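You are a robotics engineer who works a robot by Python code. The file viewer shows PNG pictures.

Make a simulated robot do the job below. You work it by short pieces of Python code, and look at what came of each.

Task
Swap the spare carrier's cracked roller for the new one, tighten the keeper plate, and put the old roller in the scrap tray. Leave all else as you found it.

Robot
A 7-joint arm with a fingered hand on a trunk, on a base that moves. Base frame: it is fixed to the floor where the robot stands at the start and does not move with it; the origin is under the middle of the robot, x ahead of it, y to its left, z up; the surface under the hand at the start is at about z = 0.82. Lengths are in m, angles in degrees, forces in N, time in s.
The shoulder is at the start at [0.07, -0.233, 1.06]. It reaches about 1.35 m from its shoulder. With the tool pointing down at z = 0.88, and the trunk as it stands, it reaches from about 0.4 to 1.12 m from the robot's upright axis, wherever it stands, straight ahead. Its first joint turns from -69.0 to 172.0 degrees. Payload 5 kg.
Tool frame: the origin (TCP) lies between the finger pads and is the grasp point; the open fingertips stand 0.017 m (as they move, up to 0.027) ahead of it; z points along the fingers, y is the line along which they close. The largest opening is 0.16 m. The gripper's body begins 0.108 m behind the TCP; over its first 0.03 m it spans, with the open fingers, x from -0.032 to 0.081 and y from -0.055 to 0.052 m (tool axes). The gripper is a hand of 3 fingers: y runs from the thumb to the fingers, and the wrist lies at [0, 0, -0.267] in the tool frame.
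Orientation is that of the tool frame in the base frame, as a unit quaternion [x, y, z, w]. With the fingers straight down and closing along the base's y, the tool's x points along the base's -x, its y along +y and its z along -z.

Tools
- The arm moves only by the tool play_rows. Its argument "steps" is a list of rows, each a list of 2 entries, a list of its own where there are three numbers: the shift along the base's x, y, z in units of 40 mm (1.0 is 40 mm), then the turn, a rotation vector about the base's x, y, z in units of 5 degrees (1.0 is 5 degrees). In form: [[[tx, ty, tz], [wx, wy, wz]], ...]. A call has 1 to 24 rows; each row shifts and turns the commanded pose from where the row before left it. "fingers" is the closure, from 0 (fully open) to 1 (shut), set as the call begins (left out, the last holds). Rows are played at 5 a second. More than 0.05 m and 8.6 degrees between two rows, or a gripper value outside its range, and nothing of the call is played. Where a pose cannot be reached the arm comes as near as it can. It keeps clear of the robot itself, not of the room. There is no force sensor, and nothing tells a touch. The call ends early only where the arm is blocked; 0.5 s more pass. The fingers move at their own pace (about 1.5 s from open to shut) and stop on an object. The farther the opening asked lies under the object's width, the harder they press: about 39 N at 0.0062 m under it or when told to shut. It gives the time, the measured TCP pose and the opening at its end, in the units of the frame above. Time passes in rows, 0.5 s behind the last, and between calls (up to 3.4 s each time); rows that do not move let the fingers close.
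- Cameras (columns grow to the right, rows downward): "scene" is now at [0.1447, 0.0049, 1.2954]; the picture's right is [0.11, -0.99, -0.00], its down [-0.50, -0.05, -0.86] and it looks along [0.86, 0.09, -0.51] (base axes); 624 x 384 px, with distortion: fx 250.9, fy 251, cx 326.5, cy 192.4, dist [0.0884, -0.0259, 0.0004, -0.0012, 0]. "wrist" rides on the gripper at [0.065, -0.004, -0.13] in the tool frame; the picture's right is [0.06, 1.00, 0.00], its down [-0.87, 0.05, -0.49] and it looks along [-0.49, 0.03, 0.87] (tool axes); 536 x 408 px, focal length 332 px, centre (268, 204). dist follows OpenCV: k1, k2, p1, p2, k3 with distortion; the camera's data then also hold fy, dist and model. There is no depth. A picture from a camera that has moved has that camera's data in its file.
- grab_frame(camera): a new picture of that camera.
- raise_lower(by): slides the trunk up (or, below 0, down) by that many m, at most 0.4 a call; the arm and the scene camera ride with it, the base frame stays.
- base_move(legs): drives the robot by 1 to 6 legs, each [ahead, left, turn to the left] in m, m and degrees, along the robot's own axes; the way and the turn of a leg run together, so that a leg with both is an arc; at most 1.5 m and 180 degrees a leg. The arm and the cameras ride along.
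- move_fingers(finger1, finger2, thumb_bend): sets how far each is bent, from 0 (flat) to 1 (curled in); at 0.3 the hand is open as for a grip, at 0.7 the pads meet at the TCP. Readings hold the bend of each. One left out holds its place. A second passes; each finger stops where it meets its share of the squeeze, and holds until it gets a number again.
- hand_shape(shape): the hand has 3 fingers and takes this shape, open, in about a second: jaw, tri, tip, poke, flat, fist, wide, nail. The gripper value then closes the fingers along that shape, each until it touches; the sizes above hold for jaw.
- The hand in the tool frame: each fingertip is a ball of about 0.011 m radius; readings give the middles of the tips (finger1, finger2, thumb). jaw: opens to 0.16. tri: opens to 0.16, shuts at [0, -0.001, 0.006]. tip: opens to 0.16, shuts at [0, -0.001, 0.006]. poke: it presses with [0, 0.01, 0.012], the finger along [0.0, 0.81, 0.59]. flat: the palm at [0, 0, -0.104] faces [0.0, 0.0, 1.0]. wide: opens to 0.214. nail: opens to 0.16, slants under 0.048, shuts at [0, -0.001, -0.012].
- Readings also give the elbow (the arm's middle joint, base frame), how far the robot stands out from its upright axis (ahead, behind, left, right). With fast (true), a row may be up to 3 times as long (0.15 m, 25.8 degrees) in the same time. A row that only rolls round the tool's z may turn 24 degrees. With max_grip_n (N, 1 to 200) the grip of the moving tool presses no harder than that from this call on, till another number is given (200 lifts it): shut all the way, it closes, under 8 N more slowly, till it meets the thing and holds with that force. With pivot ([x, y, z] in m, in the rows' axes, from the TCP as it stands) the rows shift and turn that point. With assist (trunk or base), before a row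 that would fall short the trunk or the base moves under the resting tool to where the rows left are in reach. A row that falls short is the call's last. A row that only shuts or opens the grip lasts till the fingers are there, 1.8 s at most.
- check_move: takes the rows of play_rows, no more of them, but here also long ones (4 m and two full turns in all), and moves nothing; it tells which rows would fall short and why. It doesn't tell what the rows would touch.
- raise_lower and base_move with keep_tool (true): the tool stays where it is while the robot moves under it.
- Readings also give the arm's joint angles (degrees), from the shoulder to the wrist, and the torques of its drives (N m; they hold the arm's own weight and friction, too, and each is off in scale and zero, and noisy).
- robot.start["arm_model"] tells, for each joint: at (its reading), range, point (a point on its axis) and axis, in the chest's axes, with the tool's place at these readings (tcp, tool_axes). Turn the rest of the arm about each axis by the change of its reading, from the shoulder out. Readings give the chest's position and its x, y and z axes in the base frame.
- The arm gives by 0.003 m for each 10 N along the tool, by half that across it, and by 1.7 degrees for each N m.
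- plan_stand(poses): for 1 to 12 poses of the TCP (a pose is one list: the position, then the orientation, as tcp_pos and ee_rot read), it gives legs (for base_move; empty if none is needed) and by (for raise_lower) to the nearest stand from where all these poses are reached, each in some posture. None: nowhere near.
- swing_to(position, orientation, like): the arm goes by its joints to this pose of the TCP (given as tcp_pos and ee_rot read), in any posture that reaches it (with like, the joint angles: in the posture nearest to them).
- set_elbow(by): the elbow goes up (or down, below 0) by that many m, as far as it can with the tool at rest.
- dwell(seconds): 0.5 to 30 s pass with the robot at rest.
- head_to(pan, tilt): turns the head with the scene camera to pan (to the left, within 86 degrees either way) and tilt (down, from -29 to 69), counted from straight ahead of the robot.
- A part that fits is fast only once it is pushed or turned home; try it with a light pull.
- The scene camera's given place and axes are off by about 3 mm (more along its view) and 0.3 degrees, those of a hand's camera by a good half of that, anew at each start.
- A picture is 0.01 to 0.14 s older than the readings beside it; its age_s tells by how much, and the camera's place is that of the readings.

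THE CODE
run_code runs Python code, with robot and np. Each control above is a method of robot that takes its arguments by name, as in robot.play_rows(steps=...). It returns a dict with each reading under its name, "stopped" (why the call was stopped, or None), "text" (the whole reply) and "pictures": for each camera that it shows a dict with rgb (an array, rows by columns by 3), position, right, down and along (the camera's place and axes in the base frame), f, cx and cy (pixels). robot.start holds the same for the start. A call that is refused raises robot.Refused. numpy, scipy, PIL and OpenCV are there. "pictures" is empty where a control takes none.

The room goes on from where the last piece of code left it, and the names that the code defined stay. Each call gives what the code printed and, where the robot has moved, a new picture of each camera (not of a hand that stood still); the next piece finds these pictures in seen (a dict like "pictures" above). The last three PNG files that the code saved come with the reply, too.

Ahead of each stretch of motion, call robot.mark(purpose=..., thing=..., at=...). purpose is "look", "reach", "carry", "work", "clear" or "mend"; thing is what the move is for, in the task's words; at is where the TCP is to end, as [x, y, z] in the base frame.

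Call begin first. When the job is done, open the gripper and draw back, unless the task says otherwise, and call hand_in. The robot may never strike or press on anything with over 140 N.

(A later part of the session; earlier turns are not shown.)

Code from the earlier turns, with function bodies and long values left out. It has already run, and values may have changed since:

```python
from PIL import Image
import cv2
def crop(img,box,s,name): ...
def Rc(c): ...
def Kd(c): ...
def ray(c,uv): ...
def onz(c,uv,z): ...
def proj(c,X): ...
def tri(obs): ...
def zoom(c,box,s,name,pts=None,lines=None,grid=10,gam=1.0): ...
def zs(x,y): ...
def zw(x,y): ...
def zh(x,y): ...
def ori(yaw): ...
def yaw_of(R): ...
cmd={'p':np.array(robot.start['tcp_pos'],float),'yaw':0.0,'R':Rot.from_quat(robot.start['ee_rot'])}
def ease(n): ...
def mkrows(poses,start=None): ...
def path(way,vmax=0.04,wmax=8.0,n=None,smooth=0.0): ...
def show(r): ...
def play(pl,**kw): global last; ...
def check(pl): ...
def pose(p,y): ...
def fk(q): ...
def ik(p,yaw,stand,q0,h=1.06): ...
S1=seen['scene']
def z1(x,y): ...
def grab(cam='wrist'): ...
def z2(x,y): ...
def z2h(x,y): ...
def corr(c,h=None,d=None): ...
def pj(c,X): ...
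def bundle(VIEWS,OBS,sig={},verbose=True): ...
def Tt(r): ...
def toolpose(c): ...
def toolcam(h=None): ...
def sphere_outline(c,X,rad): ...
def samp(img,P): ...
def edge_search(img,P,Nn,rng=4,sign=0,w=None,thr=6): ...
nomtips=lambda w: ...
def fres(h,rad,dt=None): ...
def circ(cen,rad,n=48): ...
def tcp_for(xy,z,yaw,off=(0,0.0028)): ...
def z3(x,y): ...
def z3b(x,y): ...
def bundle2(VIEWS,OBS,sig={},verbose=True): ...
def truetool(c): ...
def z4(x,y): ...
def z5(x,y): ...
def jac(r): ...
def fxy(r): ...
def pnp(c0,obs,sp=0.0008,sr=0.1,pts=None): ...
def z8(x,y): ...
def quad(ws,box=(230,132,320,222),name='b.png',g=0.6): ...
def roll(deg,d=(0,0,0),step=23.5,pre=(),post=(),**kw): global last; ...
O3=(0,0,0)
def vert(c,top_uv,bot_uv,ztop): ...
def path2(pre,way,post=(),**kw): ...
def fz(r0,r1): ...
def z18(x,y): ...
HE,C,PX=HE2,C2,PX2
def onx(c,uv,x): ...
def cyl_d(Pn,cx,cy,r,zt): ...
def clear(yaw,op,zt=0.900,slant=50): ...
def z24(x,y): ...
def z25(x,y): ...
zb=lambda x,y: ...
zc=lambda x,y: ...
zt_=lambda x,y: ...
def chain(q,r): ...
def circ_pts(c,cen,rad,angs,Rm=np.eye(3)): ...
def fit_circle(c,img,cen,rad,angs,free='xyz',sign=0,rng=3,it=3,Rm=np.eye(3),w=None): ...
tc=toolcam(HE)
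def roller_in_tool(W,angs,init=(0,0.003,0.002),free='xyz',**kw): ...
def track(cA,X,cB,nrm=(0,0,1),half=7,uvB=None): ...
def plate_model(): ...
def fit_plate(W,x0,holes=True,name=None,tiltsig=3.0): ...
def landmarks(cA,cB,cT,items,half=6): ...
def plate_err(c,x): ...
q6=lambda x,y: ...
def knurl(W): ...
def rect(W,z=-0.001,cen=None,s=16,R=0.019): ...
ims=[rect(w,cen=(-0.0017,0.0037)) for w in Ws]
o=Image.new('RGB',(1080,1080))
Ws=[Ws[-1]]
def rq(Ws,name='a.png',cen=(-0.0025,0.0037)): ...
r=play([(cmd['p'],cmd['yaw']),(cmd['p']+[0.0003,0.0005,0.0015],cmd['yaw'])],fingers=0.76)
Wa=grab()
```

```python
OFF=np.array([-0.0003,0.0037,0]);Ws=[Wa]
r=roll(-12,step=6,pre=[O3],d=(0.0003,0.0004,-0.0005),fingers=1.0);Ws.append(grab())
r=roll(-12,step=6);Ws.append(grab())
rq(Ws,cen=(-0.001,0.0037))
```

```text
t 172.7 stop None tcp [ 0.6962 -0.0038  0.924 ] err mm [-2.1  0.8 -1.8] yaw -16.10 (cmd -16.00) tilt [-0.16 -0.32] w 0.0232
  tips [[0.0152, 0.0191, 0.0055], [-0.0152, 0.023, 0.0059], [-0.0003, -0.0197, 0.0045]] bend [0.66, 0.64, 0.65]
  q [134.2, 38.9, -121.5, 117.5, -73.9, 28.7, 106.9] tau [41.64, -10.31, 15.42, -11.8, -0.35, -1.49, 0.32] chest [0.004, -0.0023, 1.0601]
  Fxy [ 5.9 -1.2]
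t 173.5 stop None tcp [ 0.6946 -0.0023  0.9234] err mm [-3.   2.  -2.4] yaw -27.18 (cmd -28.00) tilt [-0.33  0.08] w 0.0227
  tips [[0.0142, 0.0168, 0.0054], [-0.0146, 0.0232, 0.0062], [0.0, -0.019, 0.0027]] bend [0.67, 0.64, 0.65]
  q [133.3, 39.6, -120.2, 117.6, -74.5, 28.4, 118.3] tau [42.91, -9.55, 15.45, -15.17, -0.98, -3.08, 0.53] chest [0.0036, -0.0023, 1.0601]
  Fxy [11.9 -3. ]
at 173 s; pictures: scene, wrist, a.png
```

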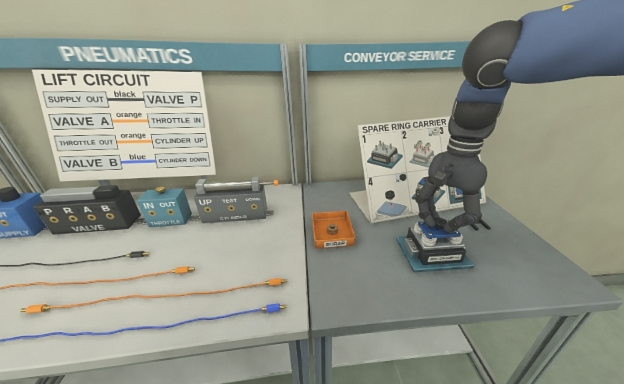

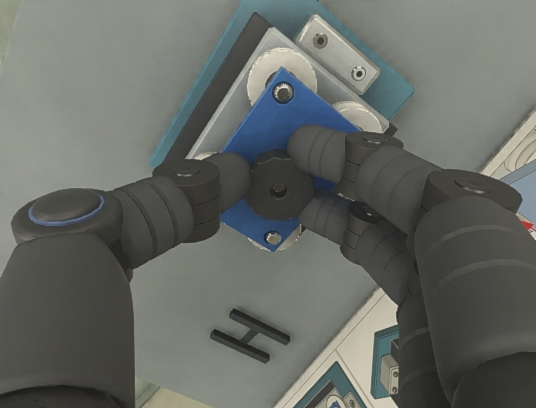

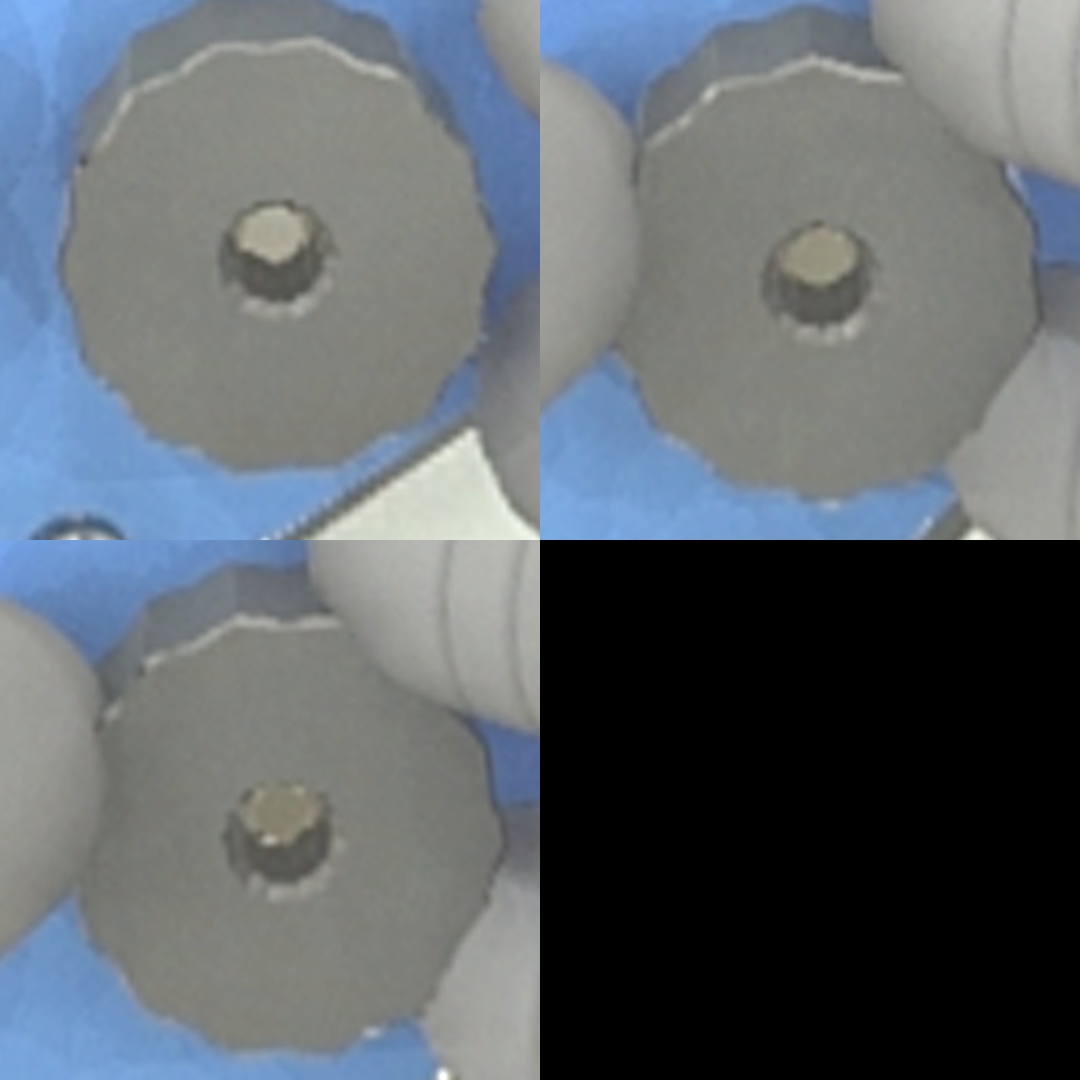

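```python
p0=cmd['p'].copy();y0=cmd['yaw'];end=np.array([0.655,-0.04,1.07])
robot.mark(purpose='clear',thing="keeper plate's thumb nut",at=end.tolist())
pl=path2([(p0+[0,0,0.001],y0),(p0+[0,0,0.005],y0),(p0+[0,0,0.016],y0)],[(p0+[-0.004,-0.004,0.06],y0+5),(end,0)])
r=play(pl,fingers=0.0);Wf=grab();Sf=grab('scene')
zoom(Wf,(230,40,440,220),5,'a.png');zoom(Sf,(295,180,505,280),6,'b.png')
a=Image.fromarray(S1['rgb']);b=Image.fromarray(Sf['rgb']);o=Image.new('RGB',(624,768));o.paste(a,(0,0));o.paste(b,(0,384));o.resize((936,1152),Image.LANCZOS).save('c.png')
```

```text
t 176.2 stop None tcp [ 0.6568 -0.0398  1.0674] err mm [ 1.8  0.2 -2.6] yaw 0.11 (cmd 0.00) tilt [-0.23 -0.  ] w 0.1598
  tips [[0.015, 0.0913, 0.0068], [-0.0152, 0.0911, 0.007], [-0.0001, -0.0925, 0.0042]] bend [0.3, 0.3, 0.3]
  q [152.4, 38.0, -127.5, 117.1, -75.6, 43.5, 86.3] tau [32.65, -15.44, 13.32, -12.44, 0.08, 0.03, 0.15] chest [0.0032, -0.002, 1.0597]
at 176 s; pictures: scene, wrist, a.png, b.png, c.png
```

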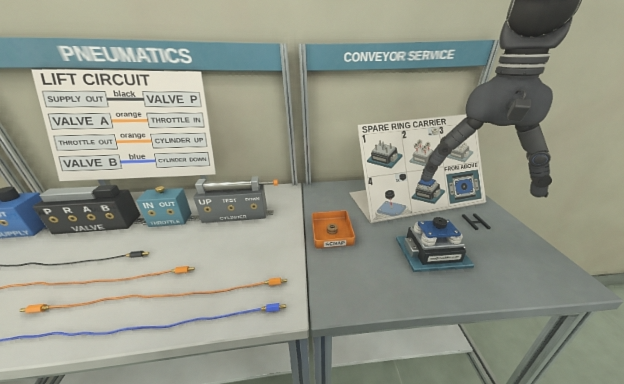

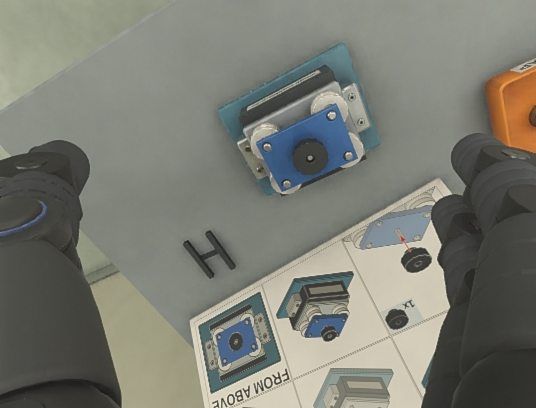

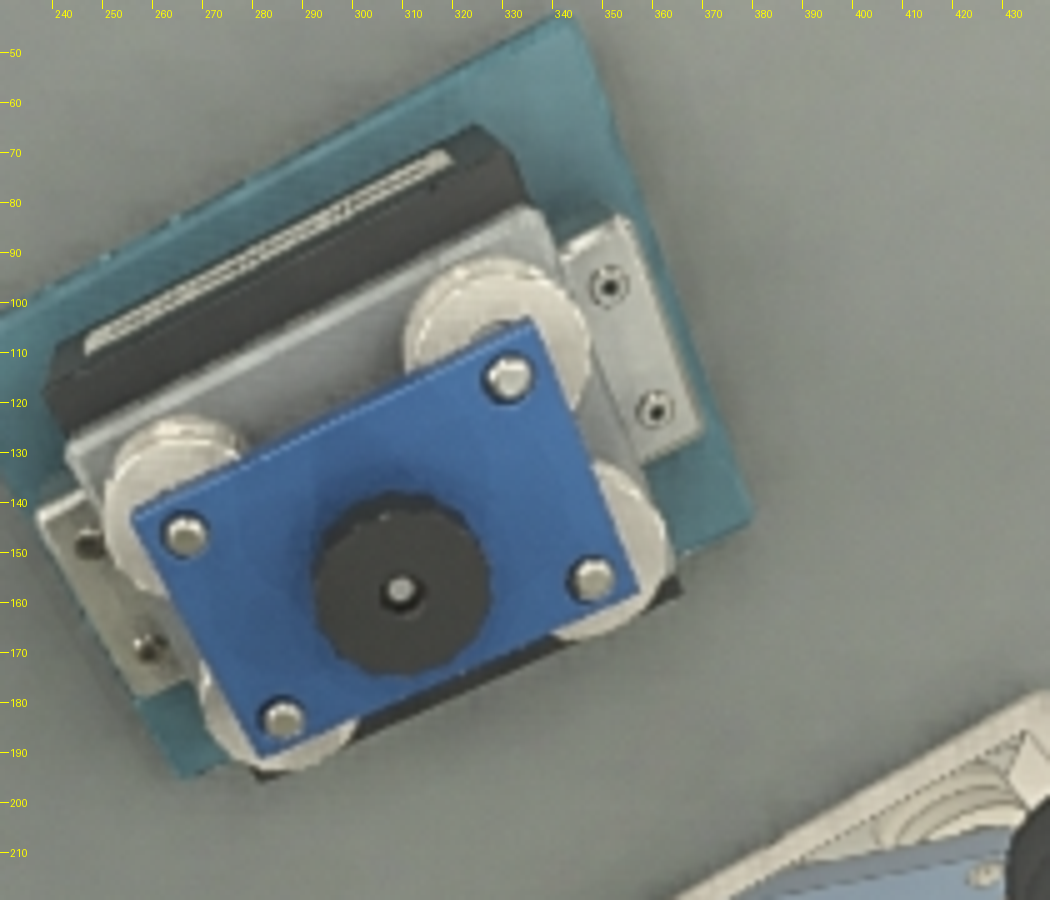

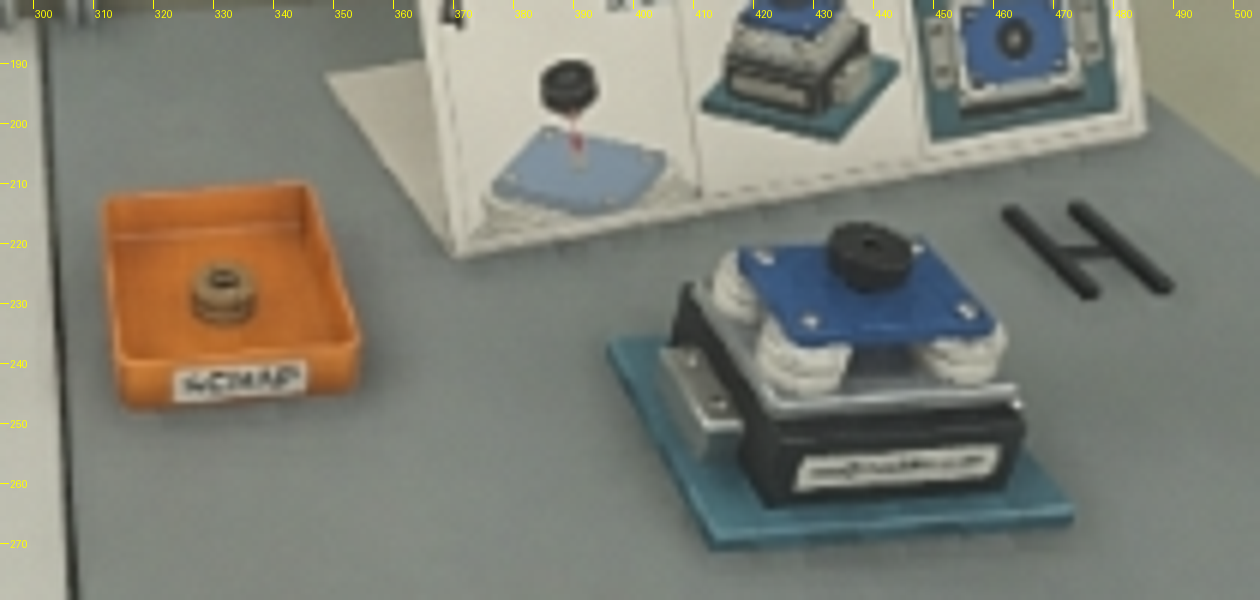

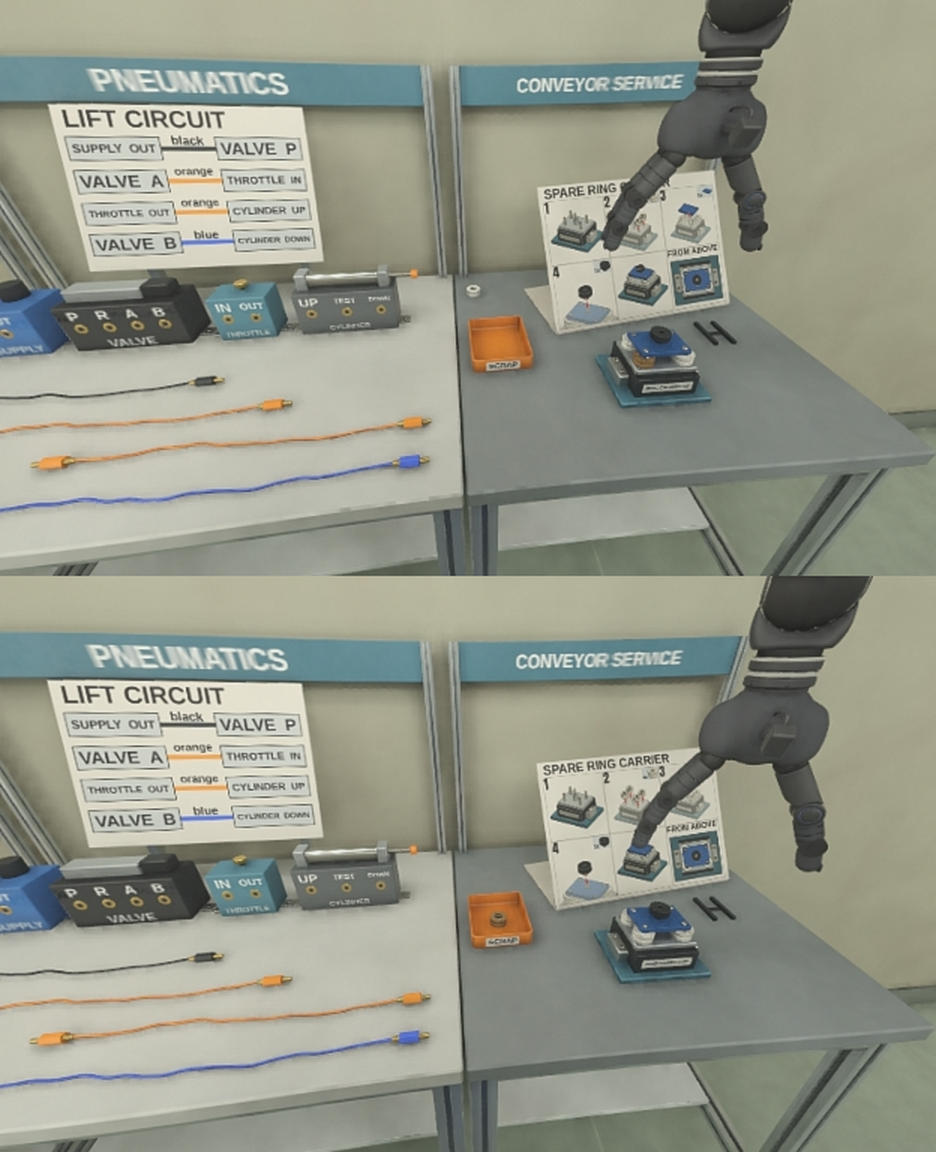

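Request:
hand_in()

```text
Handed in.
```

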